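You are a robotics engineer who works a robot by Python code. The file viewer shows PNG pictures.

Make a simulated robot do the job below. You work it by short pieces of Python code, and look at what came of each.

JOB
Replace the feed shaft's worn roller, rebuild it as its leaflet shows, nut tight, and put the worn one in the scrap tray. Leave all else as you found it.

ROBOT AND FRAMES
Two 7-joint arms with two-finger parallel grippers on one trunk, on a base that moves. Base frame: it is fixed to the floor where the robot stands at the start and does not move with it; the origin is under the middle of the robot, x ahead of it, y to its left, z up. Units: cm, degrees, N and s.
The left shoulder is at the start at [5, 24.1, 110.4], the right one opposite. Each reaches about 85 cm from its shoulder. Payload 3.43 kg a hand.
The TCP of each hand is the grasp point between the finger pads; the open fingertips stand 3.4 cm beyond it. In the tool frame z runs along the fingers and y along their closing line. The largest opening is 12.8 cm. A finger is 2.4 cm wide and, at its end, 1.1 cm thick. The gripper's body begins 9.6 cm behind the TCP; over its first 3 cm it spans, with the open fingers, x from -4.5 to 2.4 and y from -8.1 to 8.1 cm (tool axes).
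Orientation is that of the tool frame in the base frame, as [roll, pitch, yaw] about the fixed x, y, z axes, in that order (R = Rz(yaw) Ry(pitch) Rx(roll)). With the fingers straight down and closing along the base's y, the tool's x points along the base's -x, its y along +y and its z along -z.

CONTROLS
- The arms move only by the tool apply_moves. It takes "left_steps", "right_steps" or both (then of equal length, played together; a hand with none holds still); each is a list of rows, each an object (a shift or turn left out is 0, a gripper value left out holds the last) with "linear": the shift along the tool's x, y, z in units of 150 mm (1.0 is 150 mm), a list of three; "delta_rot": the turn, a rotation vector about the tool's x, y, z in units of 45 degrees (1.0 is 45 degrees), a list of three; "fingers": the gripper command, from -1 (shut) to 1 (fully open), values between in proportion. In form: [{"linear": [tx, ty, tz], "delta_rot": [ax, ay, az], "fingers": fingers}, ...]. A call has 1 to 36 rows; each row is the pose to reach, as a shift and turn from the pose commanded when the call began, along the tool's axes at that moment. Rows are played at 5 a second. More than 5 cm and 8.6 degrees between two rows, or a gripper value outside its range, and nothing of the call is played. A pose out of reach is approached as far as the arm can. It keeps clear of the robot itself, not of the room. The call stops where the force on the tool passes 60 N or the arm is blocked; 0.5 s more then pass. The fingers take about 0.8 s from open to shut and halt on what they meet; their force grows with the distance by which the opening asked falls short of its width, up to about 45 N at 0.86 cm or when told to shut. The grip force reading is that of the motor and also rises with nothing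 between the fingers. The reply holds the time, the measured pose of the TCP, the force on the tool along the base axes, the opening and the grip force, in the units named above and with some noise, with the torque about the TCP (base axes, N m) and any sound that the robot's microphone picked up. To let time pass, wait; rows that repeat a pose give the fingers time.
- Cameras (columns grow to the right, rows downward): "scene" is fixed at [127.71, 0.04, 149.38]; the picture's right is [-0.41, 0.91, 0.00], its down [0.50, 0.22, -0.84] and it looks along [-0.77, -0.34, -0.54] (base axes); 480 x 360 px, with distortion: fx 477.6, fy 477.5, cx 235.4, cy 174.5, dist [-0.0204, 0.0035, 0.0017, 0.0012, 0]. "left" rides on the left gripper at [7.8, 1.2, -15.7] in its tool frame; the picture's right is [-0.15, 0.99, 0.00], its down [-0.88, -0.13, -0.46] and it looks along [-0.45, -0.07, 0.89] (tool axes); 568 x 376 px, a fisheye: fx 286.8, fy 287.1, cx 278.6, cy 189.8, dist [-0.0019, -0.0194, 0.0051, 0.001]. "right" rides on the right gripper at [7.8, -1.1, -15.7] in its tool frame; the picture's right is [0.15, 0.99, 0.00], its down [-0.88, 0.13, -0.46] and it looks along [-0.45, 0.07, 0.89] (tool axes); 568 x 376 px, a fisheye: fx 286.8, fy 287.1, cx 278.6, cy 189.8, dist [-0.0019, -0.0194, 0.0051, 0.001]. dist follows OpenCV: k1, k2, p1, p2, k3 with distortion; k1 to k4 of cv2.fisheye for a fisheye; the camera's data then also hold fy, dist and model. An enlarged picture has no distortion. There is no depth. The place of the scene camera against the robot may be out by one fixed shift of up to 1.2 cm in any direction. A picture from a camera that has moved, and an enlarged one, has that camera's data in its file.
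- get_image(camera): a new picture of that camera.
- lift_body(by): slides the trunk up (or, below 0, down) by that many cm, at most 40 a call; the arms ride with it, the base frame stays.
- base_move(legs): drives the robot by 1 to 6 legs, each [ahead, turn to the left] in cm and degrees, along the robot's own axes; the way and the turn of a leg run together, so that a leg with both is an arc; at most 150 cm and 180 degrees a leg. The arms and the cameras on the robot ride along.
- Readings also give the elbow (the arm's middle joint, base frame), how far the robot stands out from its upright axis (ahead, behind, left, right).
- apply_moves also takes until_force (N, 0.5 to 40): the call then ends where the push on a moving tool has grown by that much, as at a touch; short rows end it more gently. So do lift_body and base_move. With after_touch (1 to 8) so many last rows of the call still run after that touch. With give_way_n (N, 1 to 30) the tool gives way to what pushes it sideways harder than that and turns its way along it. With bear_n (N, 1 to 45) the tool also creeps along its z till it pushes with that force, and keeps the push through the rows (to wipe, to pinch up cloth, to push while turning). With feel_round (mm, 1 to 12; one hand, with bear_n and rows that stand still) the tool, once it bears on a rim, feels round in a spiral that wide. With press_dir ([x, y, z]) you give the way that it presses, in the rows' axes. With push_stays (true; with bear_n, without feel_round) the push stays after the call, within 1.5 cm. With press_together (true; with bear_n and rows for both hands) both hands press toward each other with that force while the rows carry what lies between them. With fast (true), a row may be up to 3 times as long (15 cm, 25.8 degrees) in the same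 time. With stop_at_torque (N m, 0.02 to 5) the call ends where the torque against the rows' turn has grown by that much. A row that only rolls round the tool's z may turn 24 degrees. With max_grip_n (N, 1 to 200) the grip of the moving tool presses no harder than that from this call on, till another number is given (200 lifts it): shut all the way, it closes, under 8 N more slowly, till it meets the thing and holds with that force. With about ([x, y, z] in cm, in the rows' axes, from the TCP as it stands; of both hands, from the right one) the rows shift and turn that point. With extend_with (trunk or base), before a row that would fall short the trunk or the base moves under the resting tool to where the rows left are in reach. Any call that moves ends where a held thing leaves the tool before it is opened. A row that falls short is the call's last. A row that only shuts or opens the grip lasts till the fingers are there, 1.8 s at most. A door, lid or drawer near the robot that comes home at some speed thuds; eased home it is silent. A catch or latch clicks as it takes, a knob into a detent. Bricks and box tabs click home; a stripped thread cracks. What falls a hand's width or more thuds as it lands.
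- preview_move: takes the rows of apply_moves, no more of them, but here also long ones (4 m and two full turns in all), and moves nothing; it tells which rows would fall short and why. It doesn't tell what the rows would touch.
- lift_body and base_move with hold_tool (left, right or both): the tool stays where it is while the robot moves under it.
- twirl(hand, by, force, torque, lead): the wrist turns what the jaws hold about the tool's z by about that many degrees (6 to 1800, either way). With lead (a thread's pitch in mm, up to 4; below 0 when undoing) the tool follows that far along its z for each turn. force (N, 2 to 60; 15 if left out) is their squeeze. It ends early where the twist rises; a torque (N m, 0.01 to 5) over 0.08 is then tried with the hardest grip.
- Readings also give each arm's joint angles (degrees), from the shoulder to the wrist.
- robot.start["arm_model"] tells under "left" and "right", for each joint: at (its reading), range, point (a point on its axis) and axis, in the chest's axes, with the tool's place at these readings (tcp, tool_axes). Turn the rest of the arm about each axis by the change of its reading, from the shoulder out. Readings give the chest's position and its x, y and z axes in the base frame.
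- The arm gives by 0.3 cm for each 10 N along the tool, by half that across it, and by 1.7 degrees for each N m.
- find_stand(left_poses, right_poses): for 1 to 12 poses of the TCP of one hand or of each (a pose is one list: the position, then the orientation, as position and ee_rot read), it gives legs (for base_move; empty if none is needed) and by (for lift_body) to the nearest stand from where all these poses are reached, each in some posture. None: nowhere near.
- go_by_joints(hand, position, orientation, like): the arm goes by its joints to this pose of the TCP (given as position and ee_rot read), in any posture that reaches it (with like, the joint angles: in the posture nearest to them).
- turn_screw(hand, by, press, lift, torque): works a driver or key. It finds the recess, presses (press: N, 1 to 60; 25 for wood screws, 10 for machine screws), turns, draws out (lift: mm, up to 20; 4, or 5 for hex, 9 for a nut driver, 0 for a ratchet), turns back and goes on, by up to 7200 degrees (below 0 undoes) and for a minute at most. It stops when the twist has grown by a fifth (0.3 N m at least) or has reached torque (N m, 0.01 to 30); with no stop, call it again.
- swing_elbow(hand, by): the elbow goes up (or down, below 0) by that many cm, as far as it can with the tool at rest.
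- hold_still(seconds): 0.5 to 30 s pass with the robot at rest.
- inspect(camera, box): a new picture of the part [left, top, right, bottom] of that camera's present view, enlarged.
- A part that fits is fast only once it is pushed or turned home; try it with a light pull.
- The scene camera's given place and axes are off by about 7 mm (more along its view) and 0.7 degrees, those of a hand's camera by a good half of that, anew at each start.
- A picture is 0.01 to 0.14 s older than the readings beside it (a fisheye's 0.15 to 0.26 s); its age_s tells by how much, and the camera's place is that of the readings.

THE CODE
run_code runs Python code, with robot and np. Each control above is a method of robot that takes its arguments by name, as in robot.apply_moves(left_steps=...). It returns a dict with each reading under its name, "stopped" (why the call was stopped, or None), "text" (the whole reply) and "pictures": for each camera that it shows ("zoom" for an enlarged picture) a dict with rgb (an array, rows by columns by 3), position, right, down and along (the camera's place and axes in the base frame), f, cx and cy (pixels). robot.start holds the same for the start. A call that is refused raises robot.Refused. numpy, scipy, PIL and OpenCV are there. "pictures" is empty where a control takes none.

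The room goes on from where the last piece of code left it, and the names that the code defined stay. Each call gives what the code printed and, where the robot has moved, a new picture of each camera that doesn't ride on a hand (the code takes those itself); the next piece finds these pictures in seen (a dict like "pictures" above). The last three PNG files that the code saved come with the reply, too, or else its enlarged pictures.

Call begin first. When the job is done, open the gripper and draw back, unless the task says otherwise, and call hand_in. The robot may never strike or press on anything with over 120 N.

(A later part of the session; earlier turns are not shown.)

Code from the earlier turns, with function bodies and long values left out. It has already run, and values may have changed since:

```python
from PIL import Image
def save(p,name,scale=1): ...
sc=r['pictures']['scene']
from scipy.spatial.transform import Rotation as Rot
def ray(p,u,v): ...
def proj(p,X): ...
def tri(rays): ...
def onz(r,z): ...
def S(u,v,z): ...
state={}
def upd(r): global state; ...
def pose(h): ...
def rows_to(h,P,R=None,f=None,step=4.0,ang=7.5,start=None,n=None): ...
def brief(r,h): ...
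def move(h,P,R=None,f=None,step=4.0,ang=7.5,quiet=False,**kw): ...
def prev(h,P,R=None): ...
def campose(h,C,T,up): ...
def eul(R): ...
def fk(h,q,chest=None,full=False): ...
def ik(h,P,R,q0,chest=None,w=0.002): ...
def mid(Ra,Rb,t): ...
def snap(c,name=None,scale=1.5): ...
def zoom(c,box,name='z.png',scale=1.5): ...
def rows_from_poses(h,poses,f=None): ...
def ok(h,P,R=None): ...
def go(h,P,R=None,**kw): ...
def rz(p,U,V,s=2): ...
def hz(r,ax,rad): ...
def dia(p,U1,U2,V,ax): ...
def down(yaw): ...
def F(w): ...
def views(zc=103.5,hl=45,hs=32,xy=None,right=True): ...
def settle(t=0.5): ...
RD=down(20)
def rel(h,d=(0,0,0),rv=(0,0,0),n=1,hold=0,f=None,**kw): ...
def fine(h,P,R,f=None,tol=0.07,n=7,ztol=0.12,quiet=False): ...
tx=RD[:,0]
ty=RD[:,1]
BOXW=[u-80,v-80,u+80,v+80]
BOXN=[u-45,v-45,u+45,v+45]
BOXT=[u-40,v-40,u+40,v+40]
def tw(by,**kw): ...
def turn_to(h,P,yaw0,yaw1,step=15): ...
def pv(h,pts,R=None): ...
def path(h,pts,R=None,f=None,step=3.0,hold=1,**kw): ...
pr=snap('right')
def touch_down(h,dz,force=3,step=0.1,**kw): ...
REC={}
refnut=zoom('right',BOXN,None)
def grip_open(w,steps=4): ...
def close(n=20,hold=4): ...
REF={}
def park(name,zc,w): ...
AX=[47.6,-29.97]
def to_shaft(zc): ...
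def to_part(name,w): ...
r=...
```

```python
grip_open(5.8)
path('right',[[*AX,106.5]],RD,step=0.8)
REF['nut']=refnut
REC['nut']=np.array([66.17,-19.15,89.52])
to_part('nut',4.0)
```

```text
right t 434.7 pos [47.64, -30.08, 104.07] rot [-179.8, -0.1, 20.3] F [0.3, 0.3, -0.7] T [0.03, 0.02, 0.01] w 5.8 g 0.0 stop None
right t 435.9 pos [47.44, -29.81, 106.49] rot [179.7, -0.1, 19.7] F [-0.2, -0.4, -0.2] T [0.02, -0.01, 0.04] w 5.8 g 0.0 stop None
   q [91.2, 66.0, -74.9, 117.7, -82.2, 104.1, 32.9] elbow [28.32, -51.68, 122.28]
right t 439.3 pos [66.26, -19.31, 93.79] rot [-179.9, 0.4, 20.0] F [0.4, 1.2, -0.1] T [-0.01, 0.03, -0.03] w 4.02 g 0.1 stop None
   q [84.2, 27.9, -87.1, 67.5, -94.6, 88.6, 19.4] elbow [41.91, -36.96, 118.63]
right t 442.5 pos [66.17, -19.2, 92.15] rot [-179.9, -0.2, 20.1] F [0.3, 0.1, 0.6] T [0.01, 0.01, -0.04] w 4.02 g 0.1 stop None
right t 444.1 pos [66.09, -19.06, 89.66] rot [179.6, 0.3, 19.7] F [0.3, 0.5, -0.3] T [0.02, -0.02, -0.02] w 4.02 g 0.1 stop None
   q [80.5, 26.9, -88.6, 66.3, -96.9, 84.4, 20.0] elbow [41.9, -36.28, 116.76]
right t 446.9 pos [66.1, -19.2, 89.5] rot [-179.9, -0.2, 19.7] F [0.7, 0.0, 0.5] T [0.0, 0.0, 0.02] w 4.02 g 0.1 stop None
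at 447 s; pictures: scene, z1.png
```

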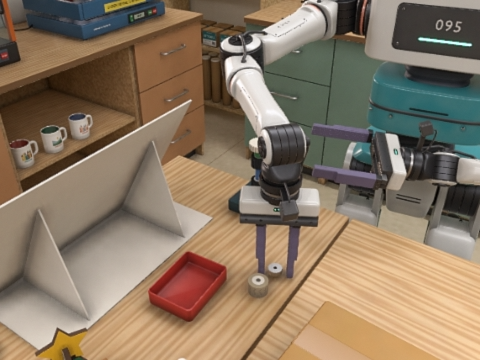

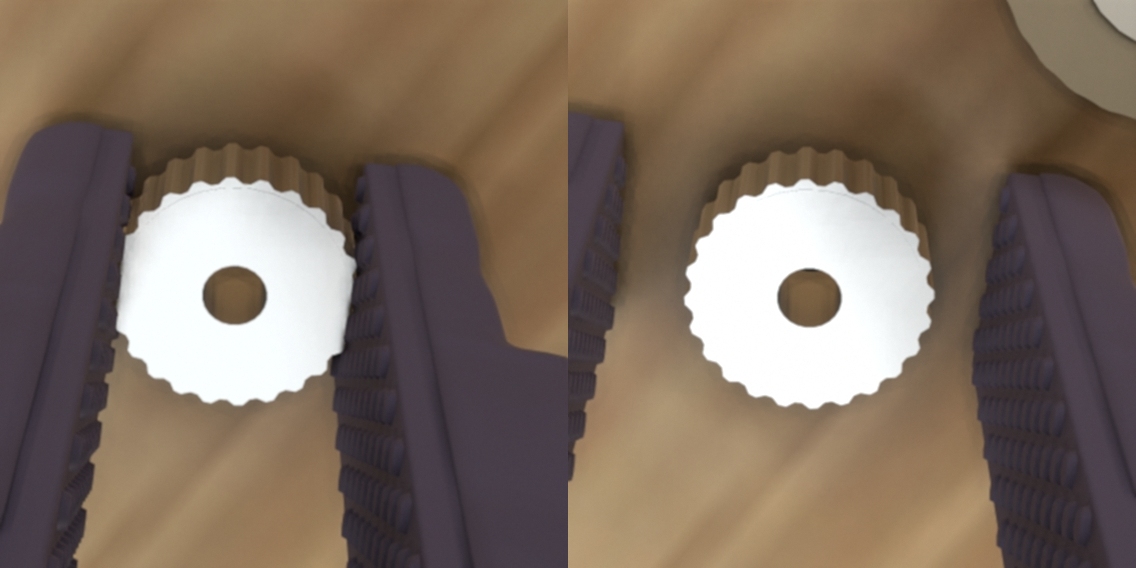

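```python
close(25); assert 2.2<state['right_width']<2.6
to_shaft(106.95)
V=views(103,right=False)
z=zoom('right',BOXN,'z1.png',1)
```

```text
right t 449.9 pos [66.1, -19.21, 89.49] rot [-179.9, -0.2, 19.7] F [-0.7, -0.1, 0.2] T [-0.01, 0.02, -0.02] w 2.38 g 21.7 stop None
  mean [0.09, 0.28, -0.04]
right t 451.2 pos [66.26, -19.19, 92.41] rot [-179.9, 0.4, 20.2] F [-0.5, -0.4, -0.6] T [0.0, -0.03, 0.0] w 2.38 g 22.2 stop None
   q [83.0, 27.4, -87.4, 66.9, -95.2, 87.4, 19.3] elbow [42.29, -36.6, 117.96]
right t 454.4 pos [47.63, -29.75, 108.7] rot [179.7, 0.0, 20.0] F [0.2, -0.2, -1.2] T [-0.01, 0.03, 0.01] w 2.38 g 21.4 stop None
   q [96.1, 65.1, -76.6, 116.1, -79.4, 105.8, 32.6] elbow [28.44, -51.45, 123.73]
right t 455.5 pos [47.62, -30.03, 107.07] rot [-179.9, -0.1, 20.0] F [0.9, -0.2, -0.3] T [0.02, 0.05, -0.02] w 2.38 g 22.0 stop None
at 455 s; pictures: scene, zl.png, zs.png, z1.png
```

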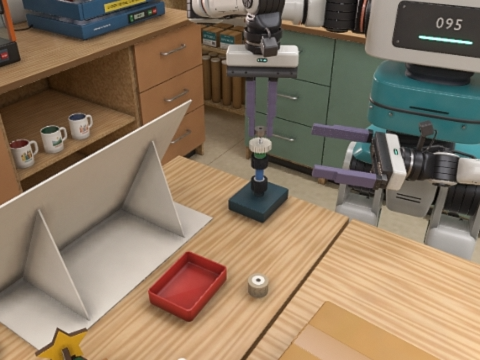

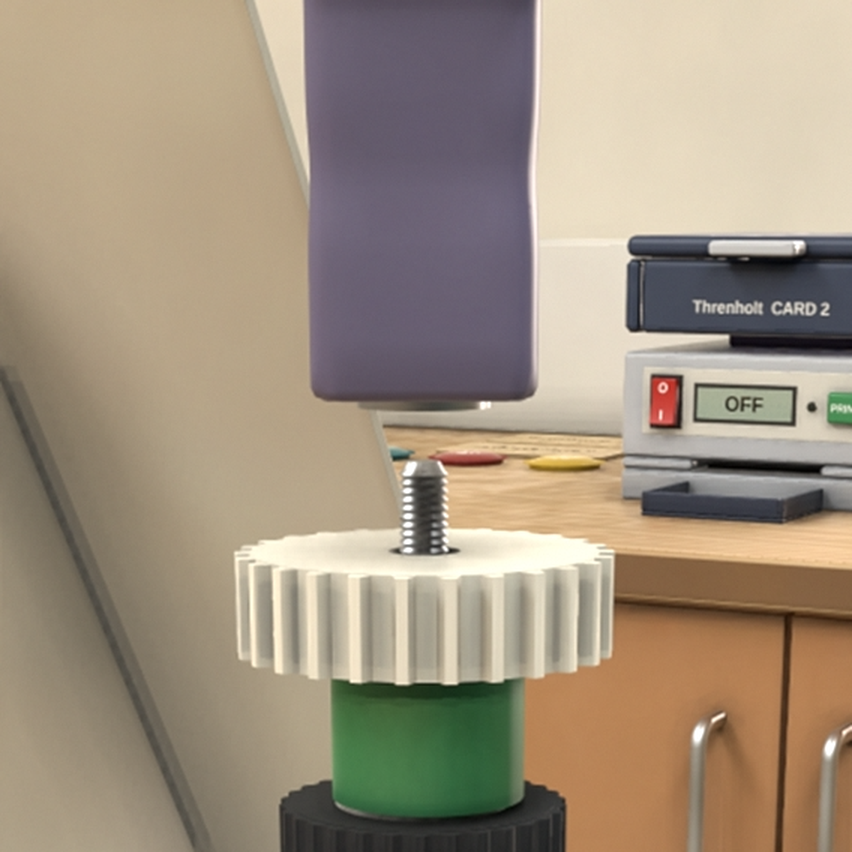

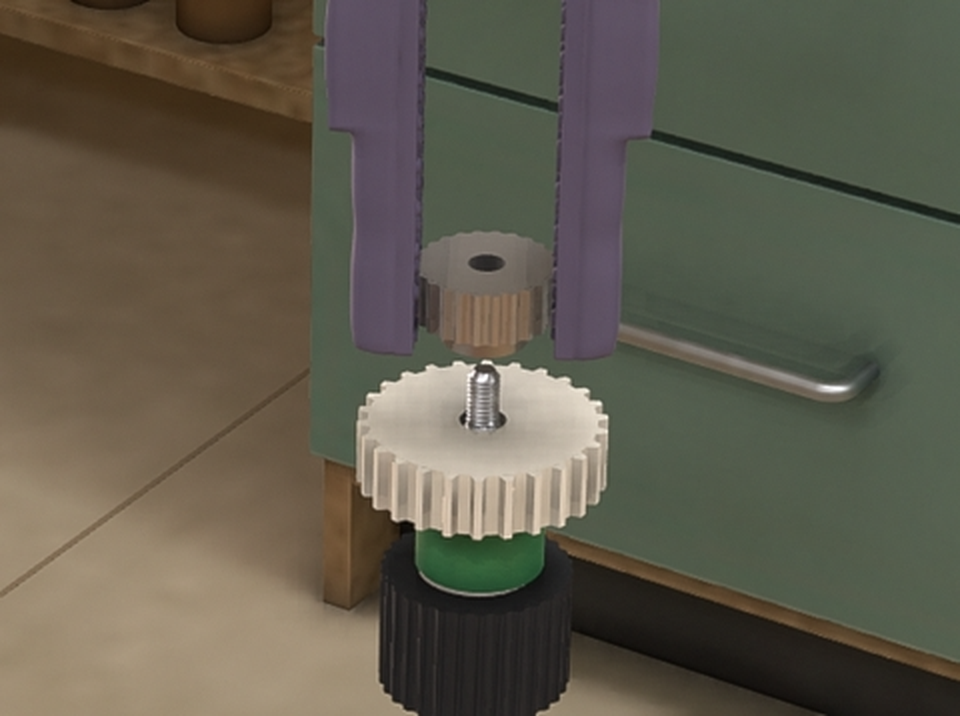

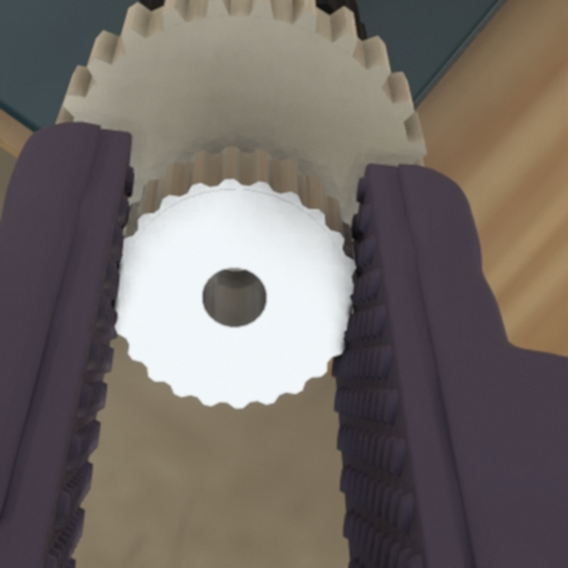

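```python
r=touch_down('right',1.6,force=3,step=0.08)
settle(); brief(state,'right'); print(state['right_mean force'])
V=views(103,right=False)
z=zoom('right',BOXN,'z1.png',1)
```

```text
right t 459.4 pos [47.66, -29.97, 105.71] rot [-179.9, -0.1, 20.0] F [0.3, 0.2, -0.1] T [-0.03, -0.05, 0.02] w 2.38 g 21.6 stop stopped in row 17 (right hand): the force on the tool changed by as much as was asked; the commanded pose now lies on the row's line, as far along as the tool got
right t 459.9 pos [47.65, -29.97, 105.71] rot [-179.9, -0.1, 20.0] F [1.5, 1.0, -0.8] T [-0.05, -0.05, -0.01] w 2.38 g 21.6 stop None
[1.14, 0.46, -0.59]
at 460 s; pictures: scene, zl.png, zs.png, z1.png
```

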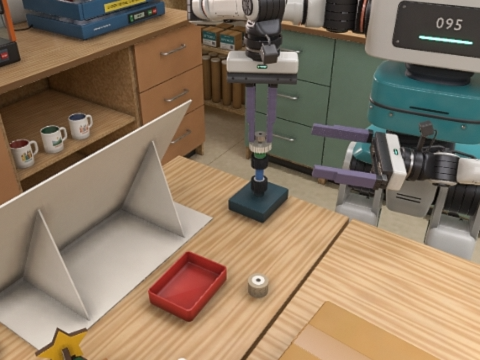

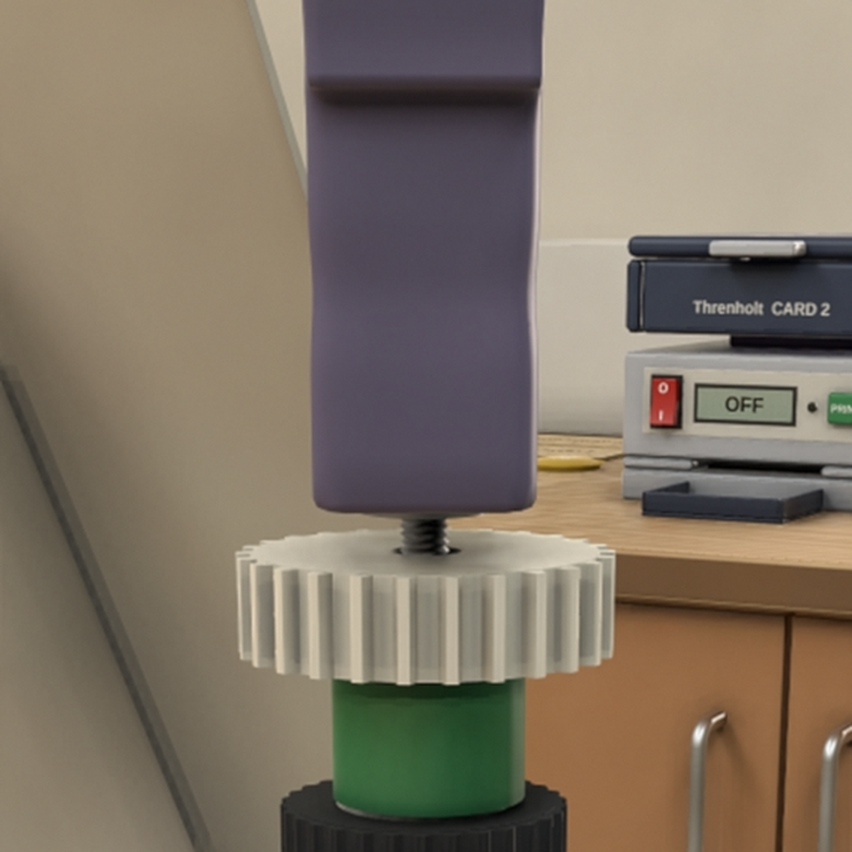

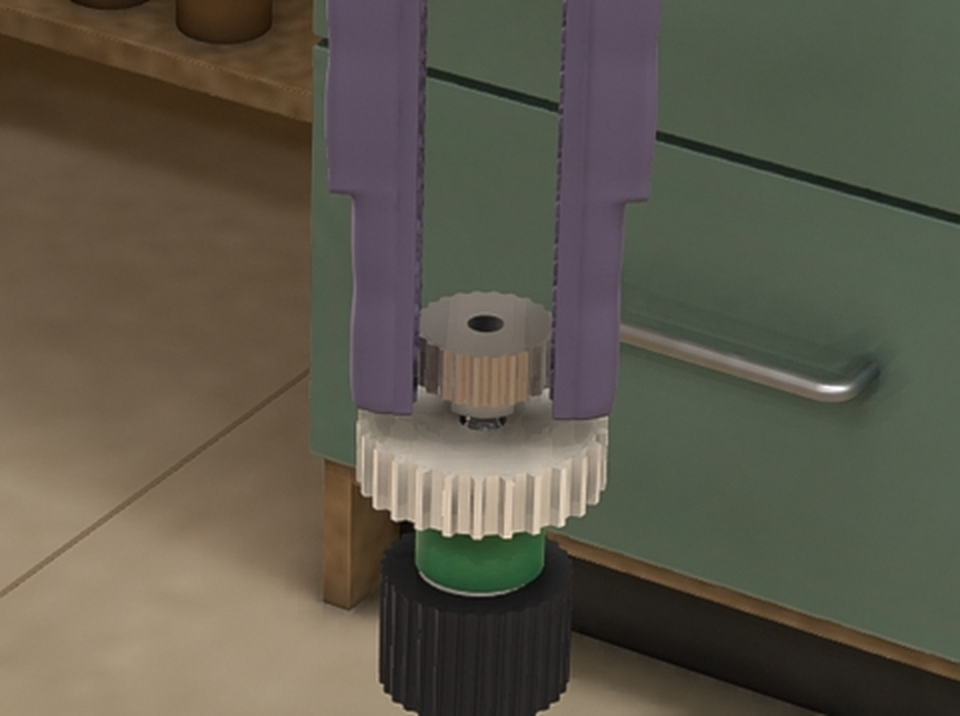

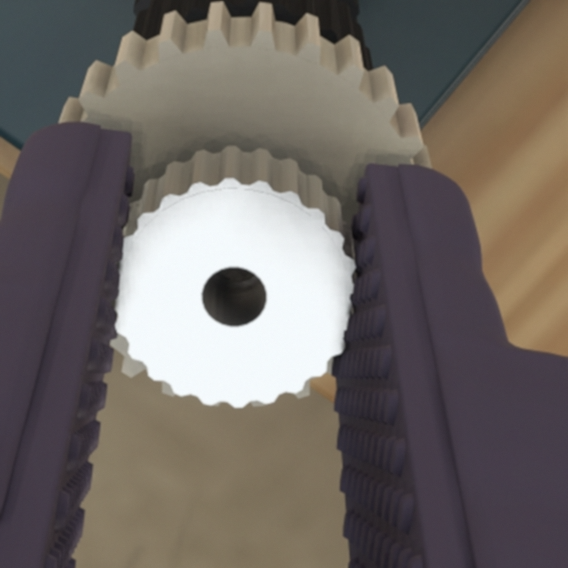

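```python
rows=[{'delta_rot':[0,0,6.0*i/45]} for i in range(1,21)]
print(robot.preview_move(right_steps=rows)['text'])
r=upd(robot.apply_moves(right_steps=rows,bear_n=3,stop_at_torque=0.15)); brief(r,'right'); print(r['right_joint angles'])
settle(); brief(state,'right'); print(state['right_mean force'])
t1=zoom('left',BOXT,'z1.png',1.5)
z=zoom('right',BOXN,'z2.png',1)
```

```text
every row is in reach
right t 464.3 pos [47.62, -30.0, 105.67] rot [-179.6, 0.3, -99.9] F [3.2, 1.5, 3.1] T [-0.01, -0.06, 0.02] w 2.38 g 21.8 stop None
[91.6, 66.9, -76.8, 117.8, -82.6, 102.2, 151.6]
right t 464.8 pos [47.62, -30.0, 105.67] rot [-179.6, 0.3, -99.9] F [2.9, 0.5, 4.4] T [-0.04, -0.04, 0.04] w 2.38 g 21.9 stop None
[3.23, 1.24, 2.7]
at 465 s; pictures: scene, z1.png, z2.png
```

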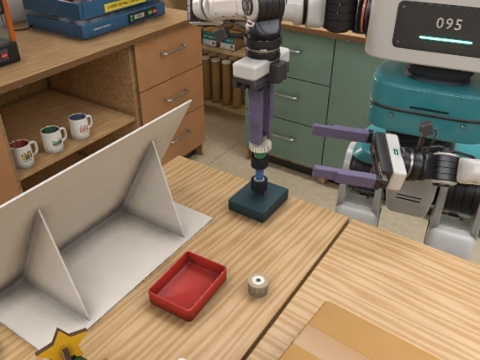

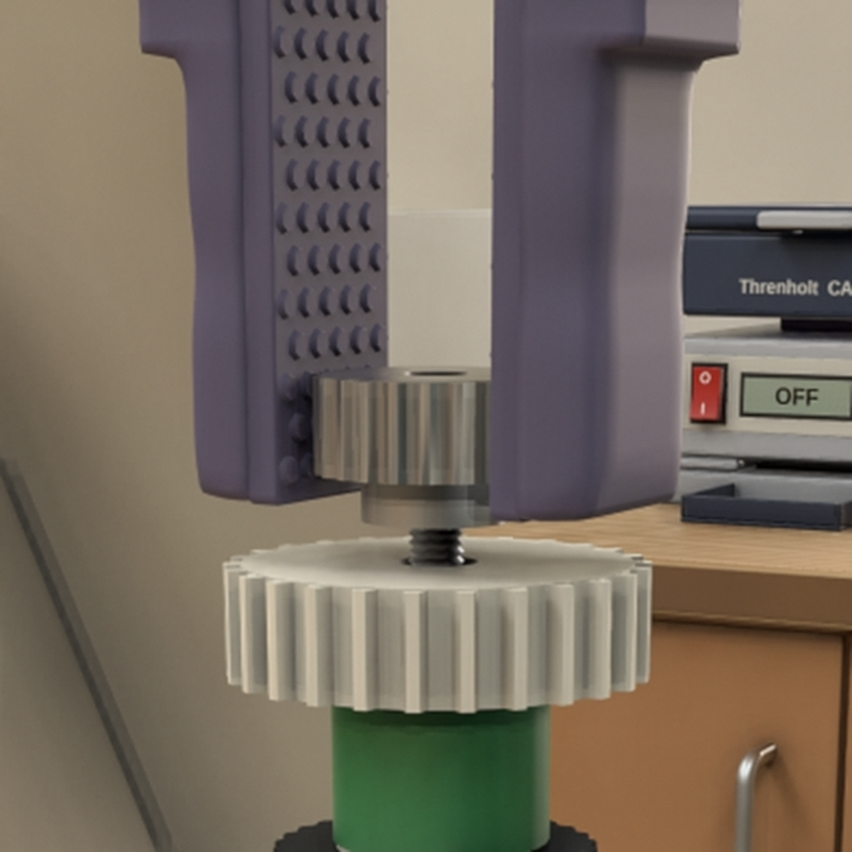

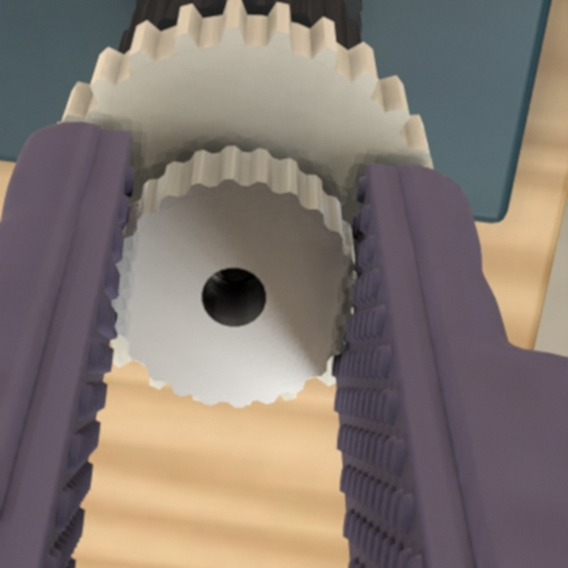

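```python
grip_open(3.4)
turn_to('right',[47.64,-29.98,105.8],-100,20)
fine('right',[47.64,-29.98,105.8],RD)
r=tw(720,force=15,lead=1.0); print(r['right_joint angles'])
t1=zoom('left',BOXT,'z1.png',1.5)
z=zoom('right',BOXN,'z2.png',1)
```

```text
right t 467.6 pos [47.61, -30.0, 105.66] rot [-179.7, 0.3, -100.0] F [0.5, 0.5, 0.0] T [-0.04, 0.0, 0.0] w 3.65 g 0.0 stop None
right t 471.1 pos [47.56, -30.06, 105.89] rot [179.6, 0.5, 20.2] F [-0.3, -0.3, 0.3] T [-0.02, 0.02, -0.01] w 3.33 g 0.0 stop None
right t 476.0 pos [47.7, -29.87, 105.7] rot [-180.0, 0.0, 20.2] F [0.4, -0.3, 1.2] T [0.01, 0.01, -0.02] w 3.33 g 0.0 stop None
right t 525.0 pos [47.52, -29.89, 105.66] rot [179.6, -0.3, 20.1] F [0.8, 0.6, 0.3] T [0.02, 0.02, 0.0] w 3.78 g 0.0 stop None
['fingers rolled: 720.0', 'strokes: 6']
[68.1, 61.3, -48.9, 118.0, -89.8, 113.8, 32.8]
at 525 s; pictures: scene, z1.png, z2.png
```

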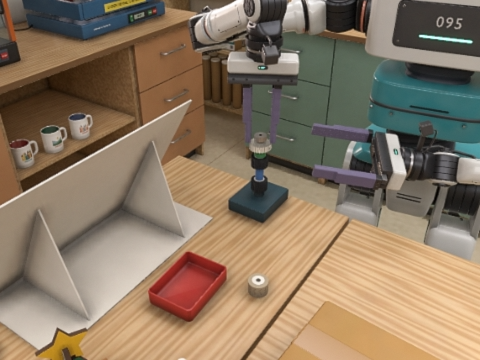

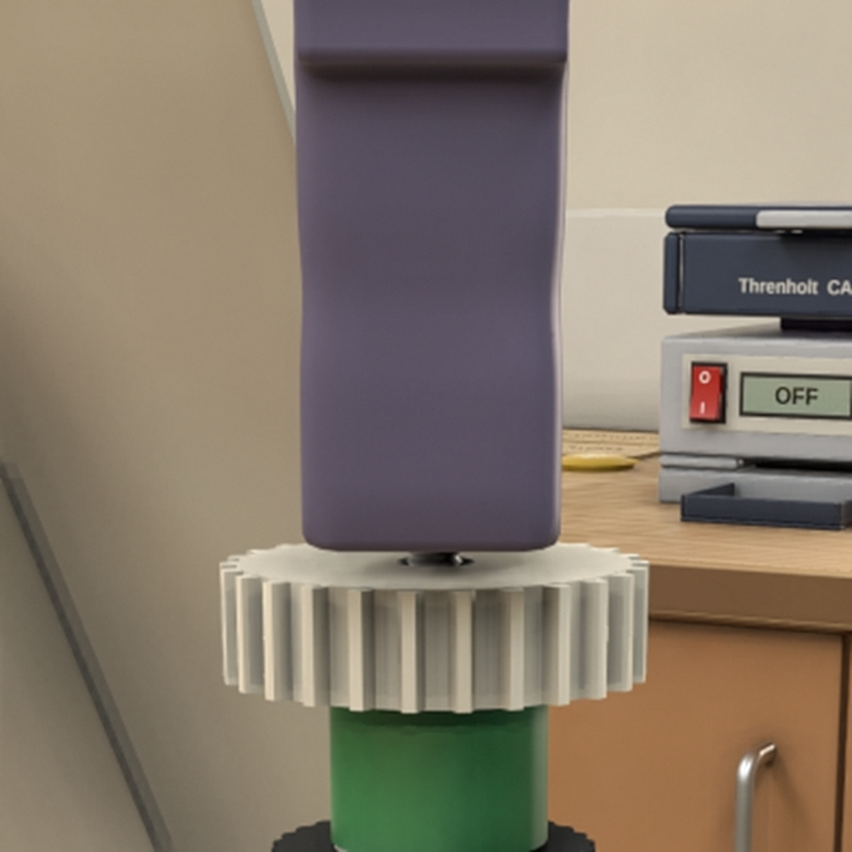

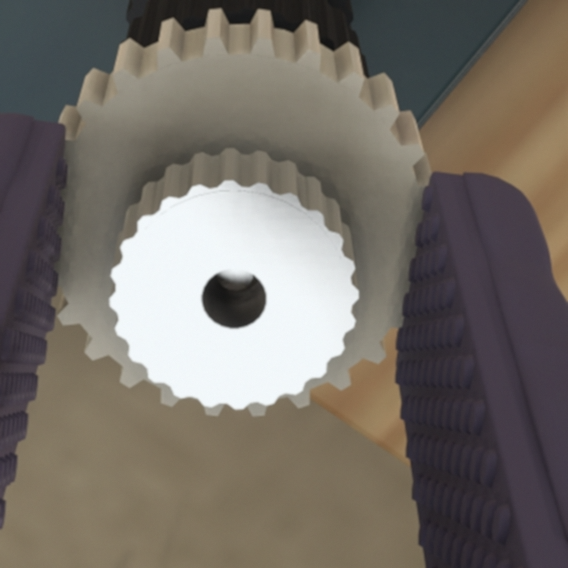

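```python
r=tw(840,force=15,lead=1.0); print(r['right_joint angles'],r['right_elbow'])
t1=zoom('left',BOXT,'z1.png',1.5)
z=zoom('right',BOXN,'z2.png',1)
b2=zoom('left',BOXW,'z3.png',1.5)
```

```text
right t 588.0 pos [47.64, -29.95, 105.51] rot [179.8, -0.5, 65.4] F [-0.1, -0.4, 0.2] T [-0.03, 0.02, 0.03] w 3.79 g 0.0 stop it turns too hard, or the strokes slip, at about 0.45 N m
['fingers rolled: 674.0', 'strokes: 8', 'stopped: it turns too hard, or the strokes slip, at about 0.45 N m']
[64.2, 60.2, -44.3, 118.0, -90.9, 115.3, -12.9] [29.57, -50.43, 116.07]
at 588 s; pictures: scene, z1.png, z2.png, z3.png
```

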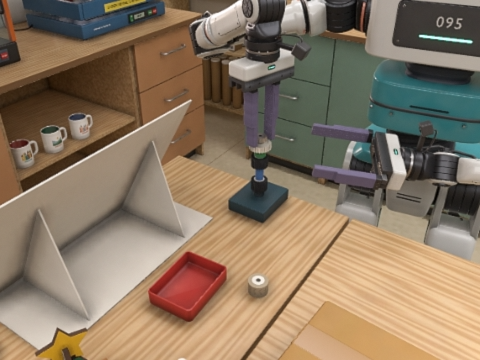

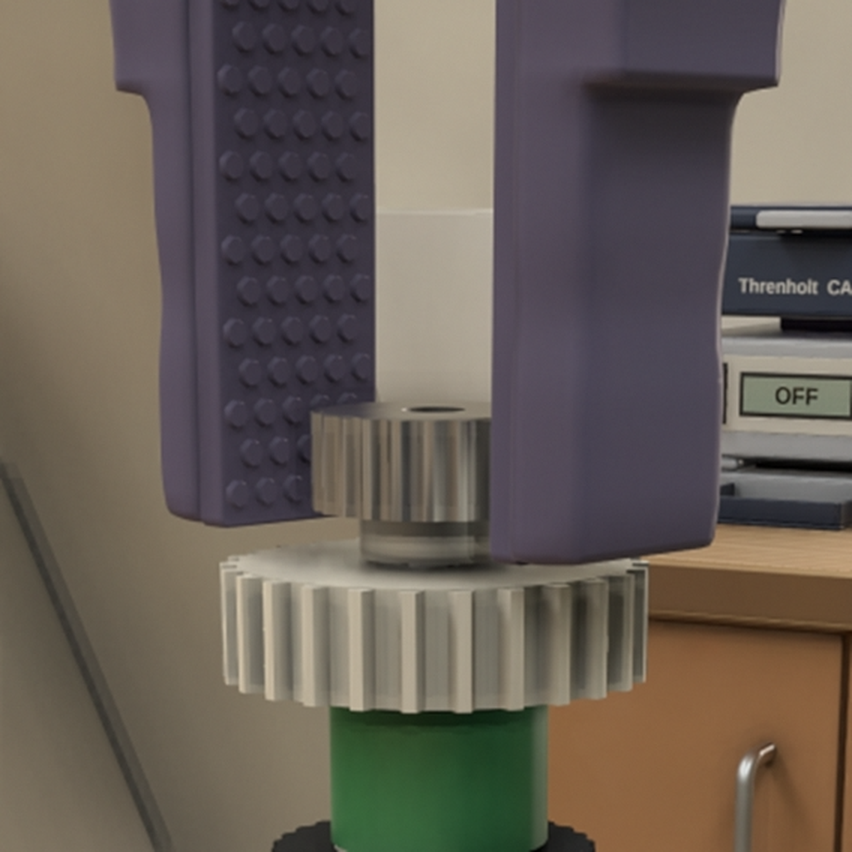

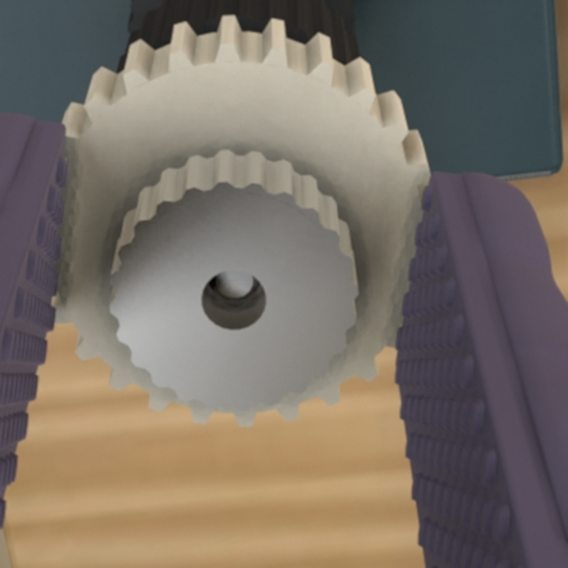

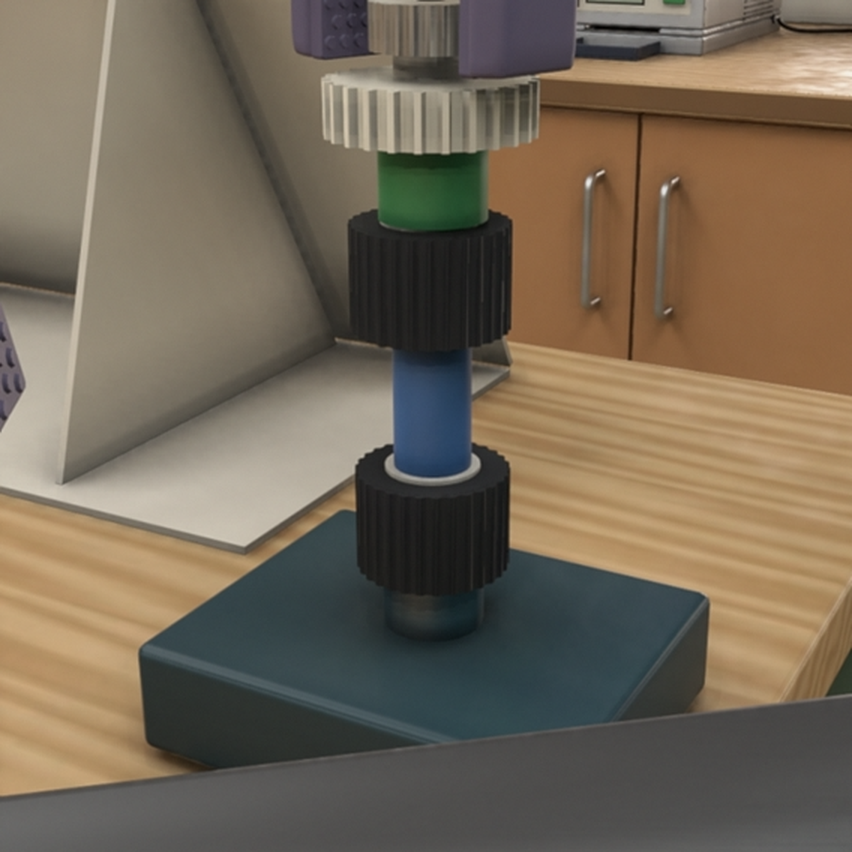

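```python
BOXK=[BOXT[0]+15,BOXT[1]+25,BOXT[2]-15,BOXT[3]-5]
k0=zoom('left',BOXK,None)
rel('right',f=-1,hold=3,max_grip_n=15); settle()
rel('right',f=-1,hold=2,max_grip_n=200); settle(1); brief(state,'right')
for i in range(8):
    r=rel('right',rv=(0,0,-1.5),hold=3,stop_at_torque=0.4); brief(r,'right')
    if 'sound' in r['text'] or 'crack' in r['text']: print(r['text'])
    if r['stopped'] or r['right_torque'][2]>0.38: break
settle(1); brief(state,'right')
grip_open(3.8)
k1=zoom('left',BOXK,None)
Image.fromarray(np.hstack([k0['rgb'],k1['rgb']]).astype(np.uint8)).save('z1.png')
b2=zoom('left',BOXW,'z3.png',1.5)
```

```text
right t 592.4 pos [47.64, -29.94, 105.51] rot [179.8, -0.5, 65.4] F [-0.5, -0.4, -0.2] T [0.0, -0.02, 0.0] w 2.42 g 42.6 stop None
right t 593.7 pos [47.64, -29.94, 105.51] rot [179.8, -0.7, 64.2] F [0.6, -0.5, 0.5] T [-0.01, -0.01, 0.22] w 2.42 g 42.3 stop None
right t 594.6 pos [47.64, -29.94, 105.51] rot [179.7, -0.5, 62.5] F [0.3, -0.6, -0.2] T [-0.02, 0.02, 0.17] w 2.42 g 42.1 stop None
right t 595.5 pos [47.65, -29.93, 105.51] rot [179.8, -0.6, 61.3] F [0.8, -0.1, -0.7] T [-0.01, 0.0, 0.14] w 2.4 g 41.5 stop None
right t 596.4 pos [47.66, -29.93, 105.51] rot [179.9, -0.5, 59.4] F [0.0, 0.6, 0.6] T [0.01, 0.03, 0.1] w 2.39 g 40.8 stop None
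right t 597.3 pos [47.66, -29.93, 105.51] rot [179.9, -0.6, 58.0] F [0.2, 0.5, 0.1] T [-0.01, 0.03, 0.11] w 2.38 g 40.7 stop None
right t 598.2 pos [47.67, -29.91, 105.51] rot [179.7, -0.6, 56.4] F [-0.4, 0.1, 3.5] T [0.01, 0.07, 0.1] w 2.38 g 40.7 stop None
right t 599.1 pos [47.68, -29.91, 105.51] rot [179.8, -0.5, 55.1] F [0.9, 0.3, 0.3] T [0.02, -0.01, 0.13] w 2.37 g 41.1 stop None
right t 600.0 pos [47.68, -29.9, 105.51] rot [179.8, -0.6, 53.5] F [0.6, -0.9, 0.0] T [0.02, 0.02, 0.22] w 2.35 g 40.3 stop None
right t 601.0 pos [47.68, -29.9, 105.51] rot [179.8, -0.6, 53.5] F [1.5, -0.5, -0.6] T [-0.03, 0.0, 0.17] w 2.35 g 40.6 stop None
right t 603.3 pos [47.68, -29.9, 105.51] rot [179.8, -0.6, 53.1] F [0.0, -0.2, 0.6] T [0.0, 0.02, 0.03] w 3.74 g 0.0 stop None
at 603 s; pictures: scene, z1.png, z3.png
```

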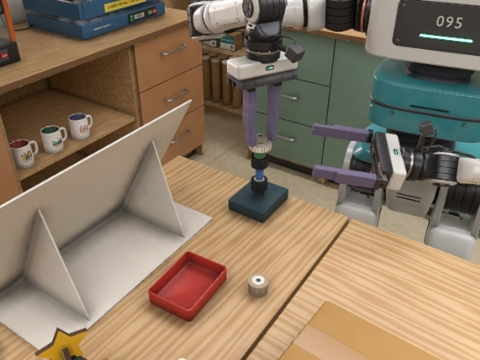

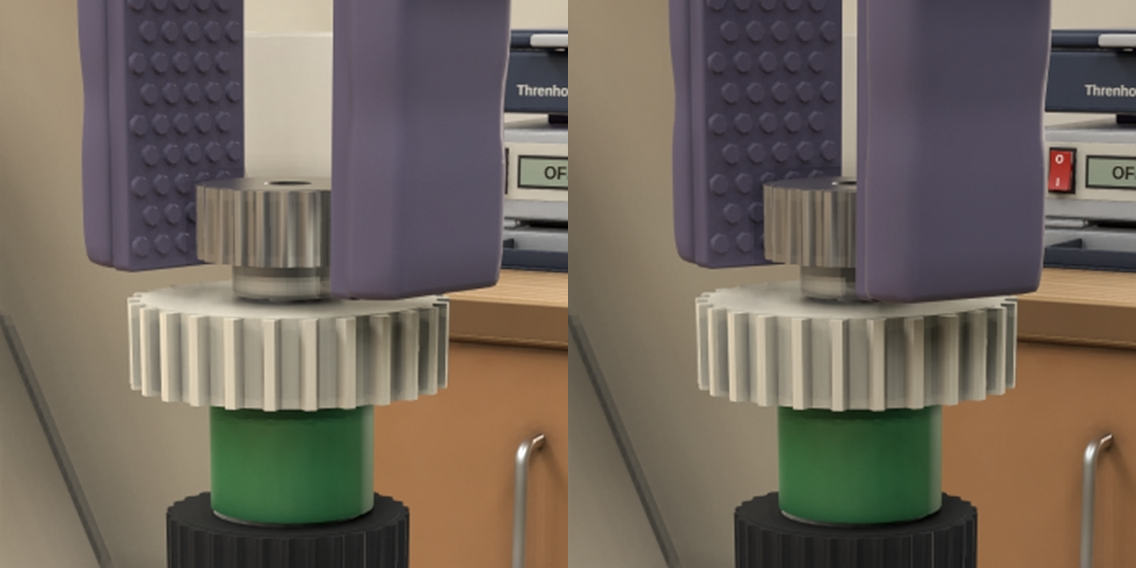

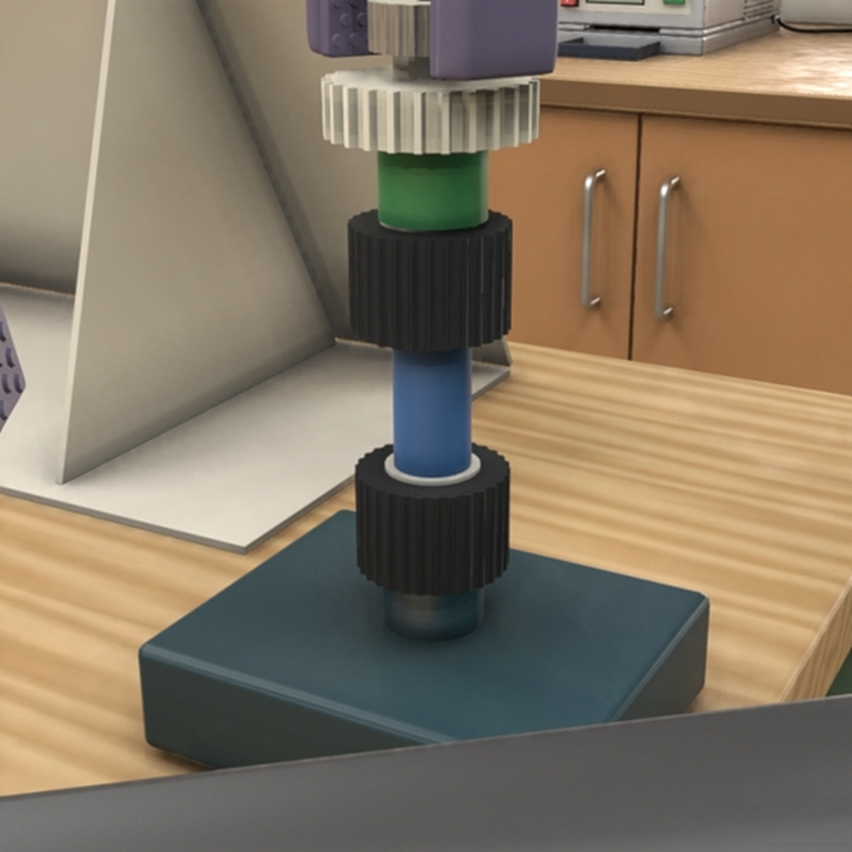

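```python
rel('right',f=-1,hold=3,max_grip_n=15); settle()
rel('right',f=-1,hold=2,max_grip_n=200); settle(1); brief(state,'right')
ims=[zoom('right',BOXN,None)['rgb']]
for i in range(6):
    r=rel('right',rv=(0,0,-2.0),hold=2,stop_at_torque=0.42); brief(r,'right')
    if 'sound' in r['text'] or 'crack' in r['text']: print(r['text'])
    if r['stopped'] or r['right_torque'][2]>0.38: break
settle(1); brief(state,'right')
ims.append(zoom('right',BOXN,None)['rgb'])
k1=zoom('left',BOXK,None)
Image.fromarray(np.hstack(ims).astype(np.uint8)).save('z2.png')
Image.fromarray(np.hstack([k0['rgb'],k1['rgb']]).astype(np.uint8)).save('z1.png')
```

```text
right t 608.1 pos [47.68, -29.9, 105.51] rot [179.8, -0.6, 53.1] F [-0.5, 0.8, -0.4] T [0.02, 0.04, 0.05] w 2.36 g 42.8 stop None
right t 609.2 pos [47.69, -29.9, 105.51] rot [179.9, -0.5, 51.9] F [0.2, -0.4, -0.2] T [0.0, 0.0, 0.29] w 2.36 g 42.6 stop None
right t 609.9 pos [47.68, -29.91, 105.51] rot [179.8, -0.7, 49.6] F [3.6, -0.1, -0.1] T [0.0, -0.02, 0.29] w 2.36 g 42.5 stop None
right t 610.6 pos [47.68, -29.91, 105.51] rot [179.7, -0.7, 47.9] F [2.7, 1.7, -0.2] T [0.0, -0.01, 0.29] w 2.36 g 42.6 stop None
right t 611.3 pos [47.65, -29.94, 105.51] rot [179.7, -0.9, 46.0] F [3.0, 0.9, 0.2] T [0.03, 0.01, 0.4] w 2.36 g 42.9 stop None
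right t 612.3 pos [47.65, -29.94, 105.51] rot [179.7, -0.9, 46.0] F [2.5, 0.3, 0.7] T [0.0, -0.01, 0.38] w 2.36 g 42.5 stop None
at 612 s; pictures: scene, z2.png, z1.png
```

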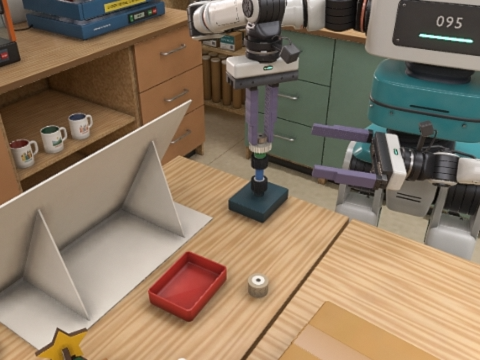

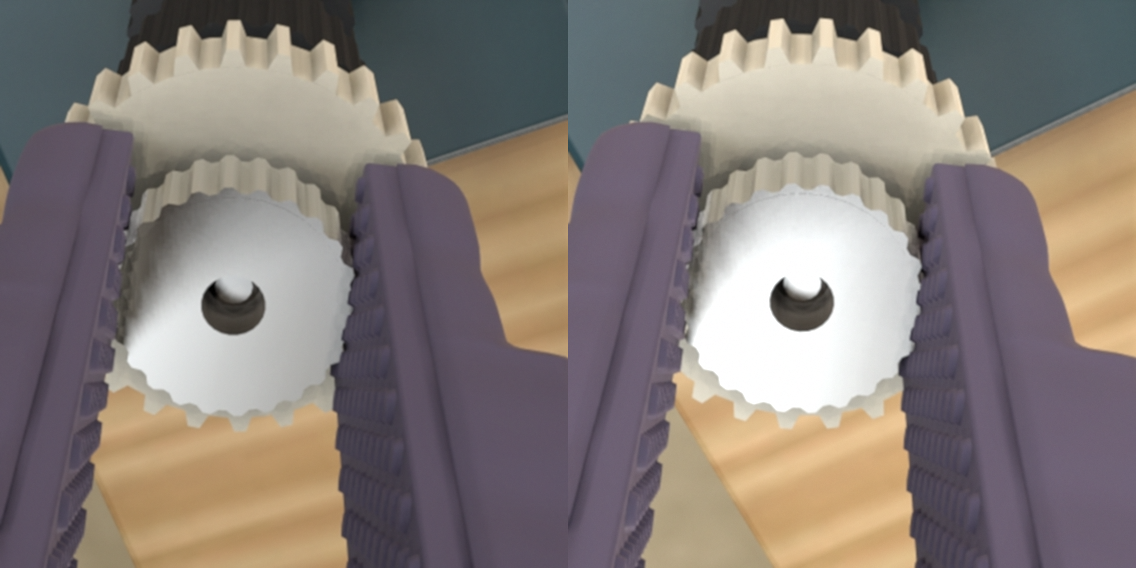

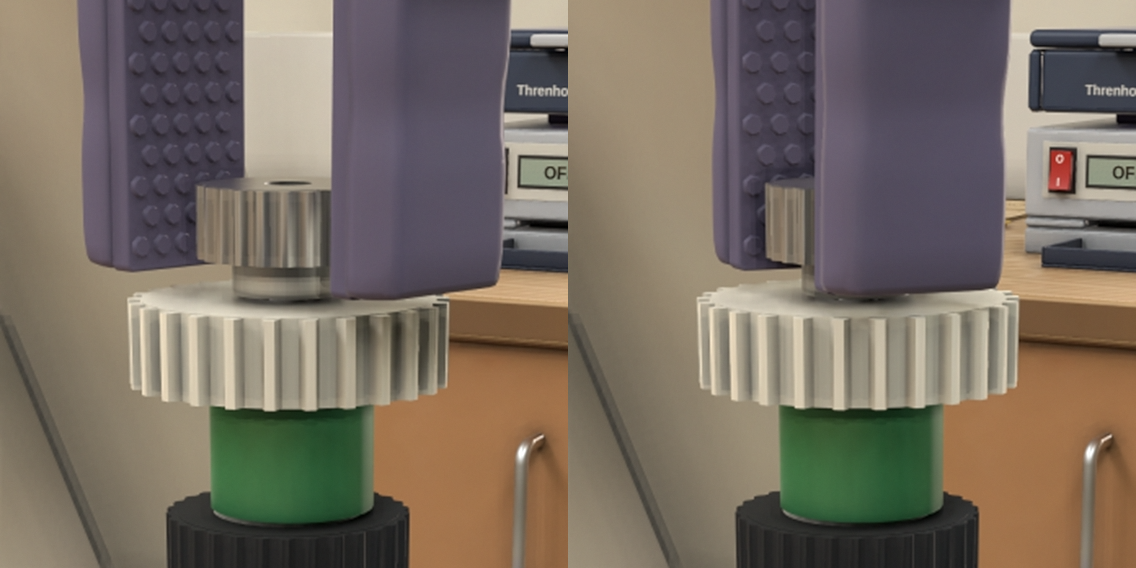

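```python
r=rel('right',rv=(0,0,-2.5),hold=3,stop_at_torque=0.15); brief(r,'right'); print(r['text'].split('chest axes')[1])
T=[]
for i in range(3): settle(); T.append(state['right_torque'][2])
print(T)
z=zoom('right',BOXN,'z2.png',1)
grip_open(4.0)
p=pose('right')[0]
path('right',[[p[0],p[1],109]],step=0.7)
settle()
t1=zoom('left',BOXT,'z1.png',1.5)
b2=zoom('left',BOXW,'z3.png',1.5)
```

```text
right t 614.0 pos [47.69, -29.91, 105.51] rot [179.8, -0.4, 43.7] F [2.1, -1.6, 0.1] T [-0.05, 0.0, 0.48] w 2.37 g 43.1 stop None
: [[1.0, 0.0, -0.0003], [0.0, 1.0, 0.0002], [0.0003, -0.0002, 1.0]]
[0.44, 0.41, 0.42]
right t 618.2 pos [47.64, -29.85, 105.44] rot [179.8, -0.4, 42.8] F [-0.2, 0.1, -0.3] T [-0.03, 0.02, 0.02] w 3.97 g 0.0 stop None
right t 620.1 pos [47.48, -29.99, 109.09] rot [179.7, -0.5, 42.8] F [-0.1, -0.7, 0.6] T [-0.01, 0.03, -0.03] w 3.97 g 0.0 stop None
   q [86.4, 64.5, -65.6, 116.5, -82.0, 109.2, 10.2] elbow [28.87, -51.28, 122.05]
at 621 s; pictures: scene, z2.png, z1.png, z3.png
```

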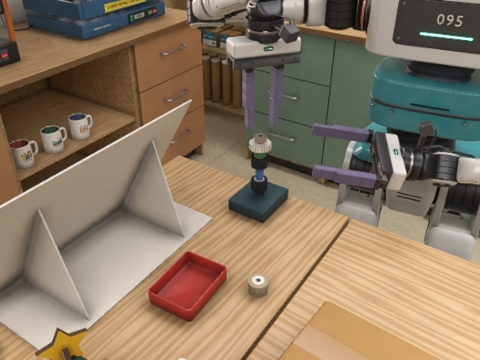

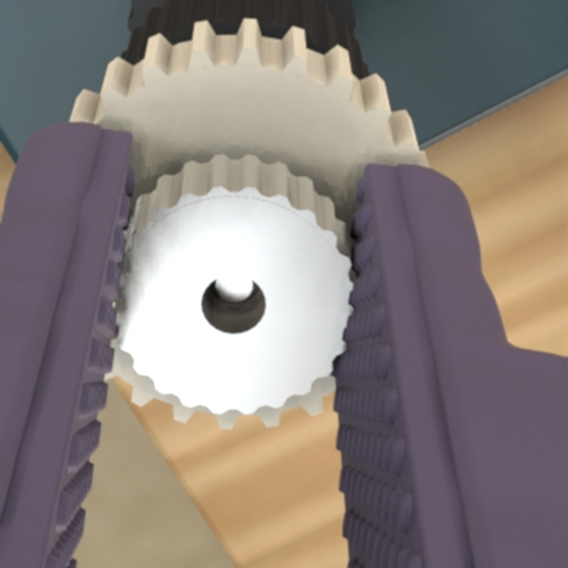

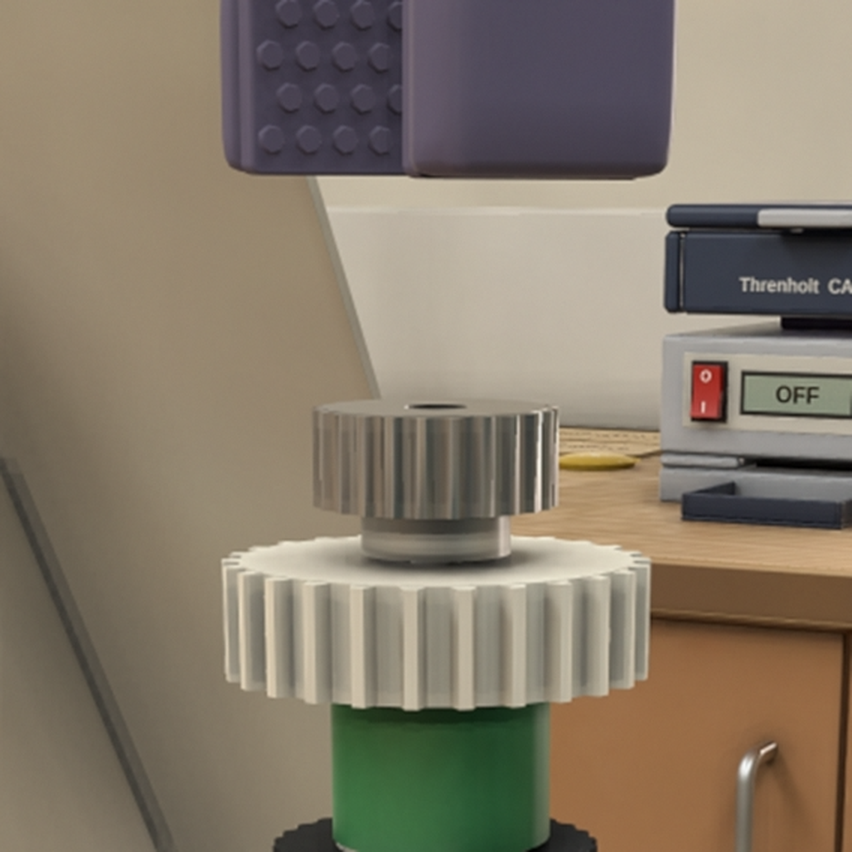

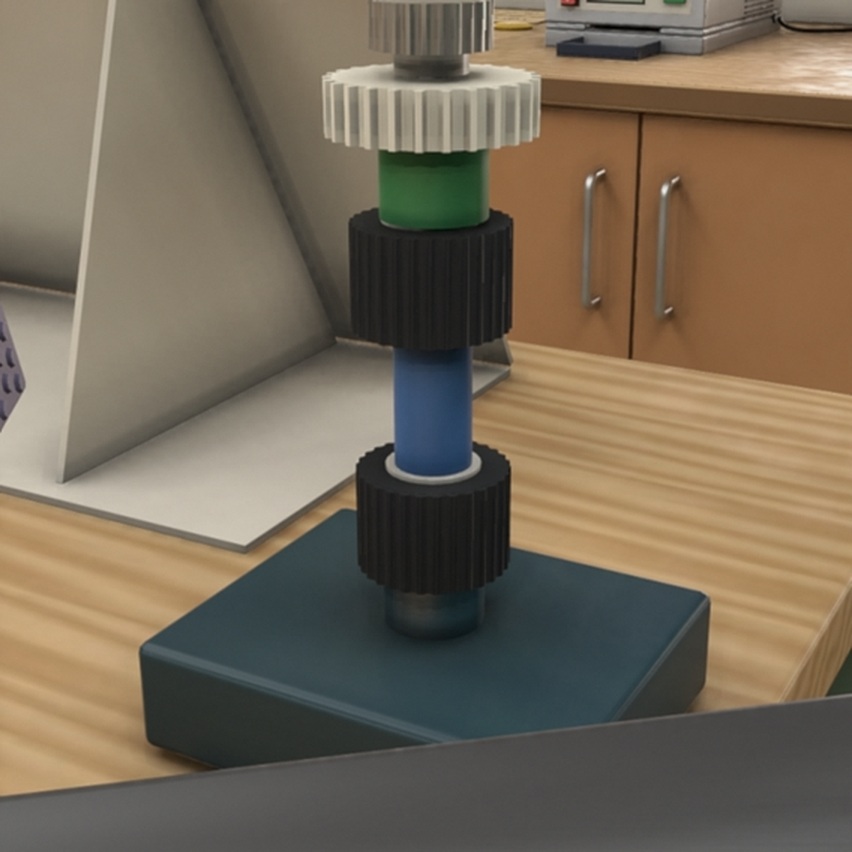

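```python
cs=[]
for a,b in [((566,668),(574,205)),((473,630),(675,296)),((373,730),(779,158)),((473,776),(695,57))]:
    X,e=tri([ray(sc,a[0]/2.5,a[1]/2.5),ray(pr,b[0]/1.5,b[1]/1.5)]); cs.append(X); print(X,e)
TC=np.mean(cs,axis=0); print(TC)
RT=down(-10)@Rot.from_rotvec([0,np.radians(15),0]).as_matrix(); print(RT[:,2])
def tcp_for(xy,zt): # fingers' centre line passes the roller's axis 0.8 cm above the tips
    return np.array([xy[0],xy[1],zt+0.8])-RT[:,2]*(3.4-0.83)
for xy in (REC['worn'][:2],TC[:2]+[-1,0.2]):
    Pq=tcp_for(xy,86.8); q,e,m=ik('right',Pq,RT,[85,25,-85,50,-95,80,40]); print(Pq,q,e,m,fk('right',q,full=True)[2][3])
```

```text
[ 71.67 -25.95  89.28] [0.66, 0.66]
[ 70.76 -34.5   89.46] [0.02, 0.02]
[ 82.17 -35.84  89.41] [0.12, 0.12]
[ 82.72 -27.57  88.95] [0.55, 0.55]
[ 76.83 -30.97  89.27]
[ 0.25 -0.04 -0.97]
[ 70.86 -20.41  90.08] [  79.86   29.42  -90.86   70.63 -108.75   72.55   54.52] 0.0007073305902948714 42.453780510607885 [ 41.41 -37.62 117.49]
[ 75.18 -30.65  90.08] [  79.79   31.61  -89.11   53.01 -102.69   68.57   33.86] 0.00021572252349450507 46.43237141876237 [ 40.89 -38.68 117.61]
at 621 s; pictures: none, as the robot has not moved
```

```python
go('right',[60,-24,109],down(10),f=F(5.6))
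Pw=tcp_for(REC['worn'][:2],86.85)
go('right',Pw+[0,0,9],RT); print(state['right_elbow'])
fine('right',Pw+[0,0,3.2],RT,n=3)
path('right',[Pw],RT,step=0.5,until_force=4)
settle()
z=zoom('right',[BOXN[0]-15,BOXN[1]-15,BOXN[2]+15,BOXN[3]+15],'z1.png',1)
u,v=proj(sc,[71.5,-20.5,88]); z=zoom('scene',[u-60,v-45,u+60,v+45],'z2.png',2)
```

```text
right t 622.0 pos [60.07, -24.02, 108.87] rot [-179.9, 0.2, 9.9] F [0.1, 0.1, 0.0] T [-0.01, -0.01, 0.0] w 5.59 g 0.0 stop None
right t 623.2 pos [70.96, -20.33, 99.26] rot [-179.9, -15.1, -10.0] F [0.1, -0.4, 0.5] T [0.04, -0.03, -0.02] w 5.59 g 0.2 stop None
[41.8, -38.32, 120.41]
right t 625.4 pos [70.84, -20.42, 93.41] rot [179.9, -14.8, -9.9] F [-0.4, 0.0, -0.1] T [-0.01, 0.0, 0.0] w 5.59 g 0.1 stop None
right t 627.2 pos [71.03, -20.41, 90.01] rot [179.9, -14.8, -9.8] F [0.7, -0.2, 0.8] T [0.01, 0.01, 0.0] w 5.59 g 0.0 stop None
   q [77.8, 29.1, -86.8, 70.1, -111.1, 74.8, 53.3] elbow [41.18, -37.51, 116.41]
at 628 s; pictures: scene, z1.png, z2.png
```

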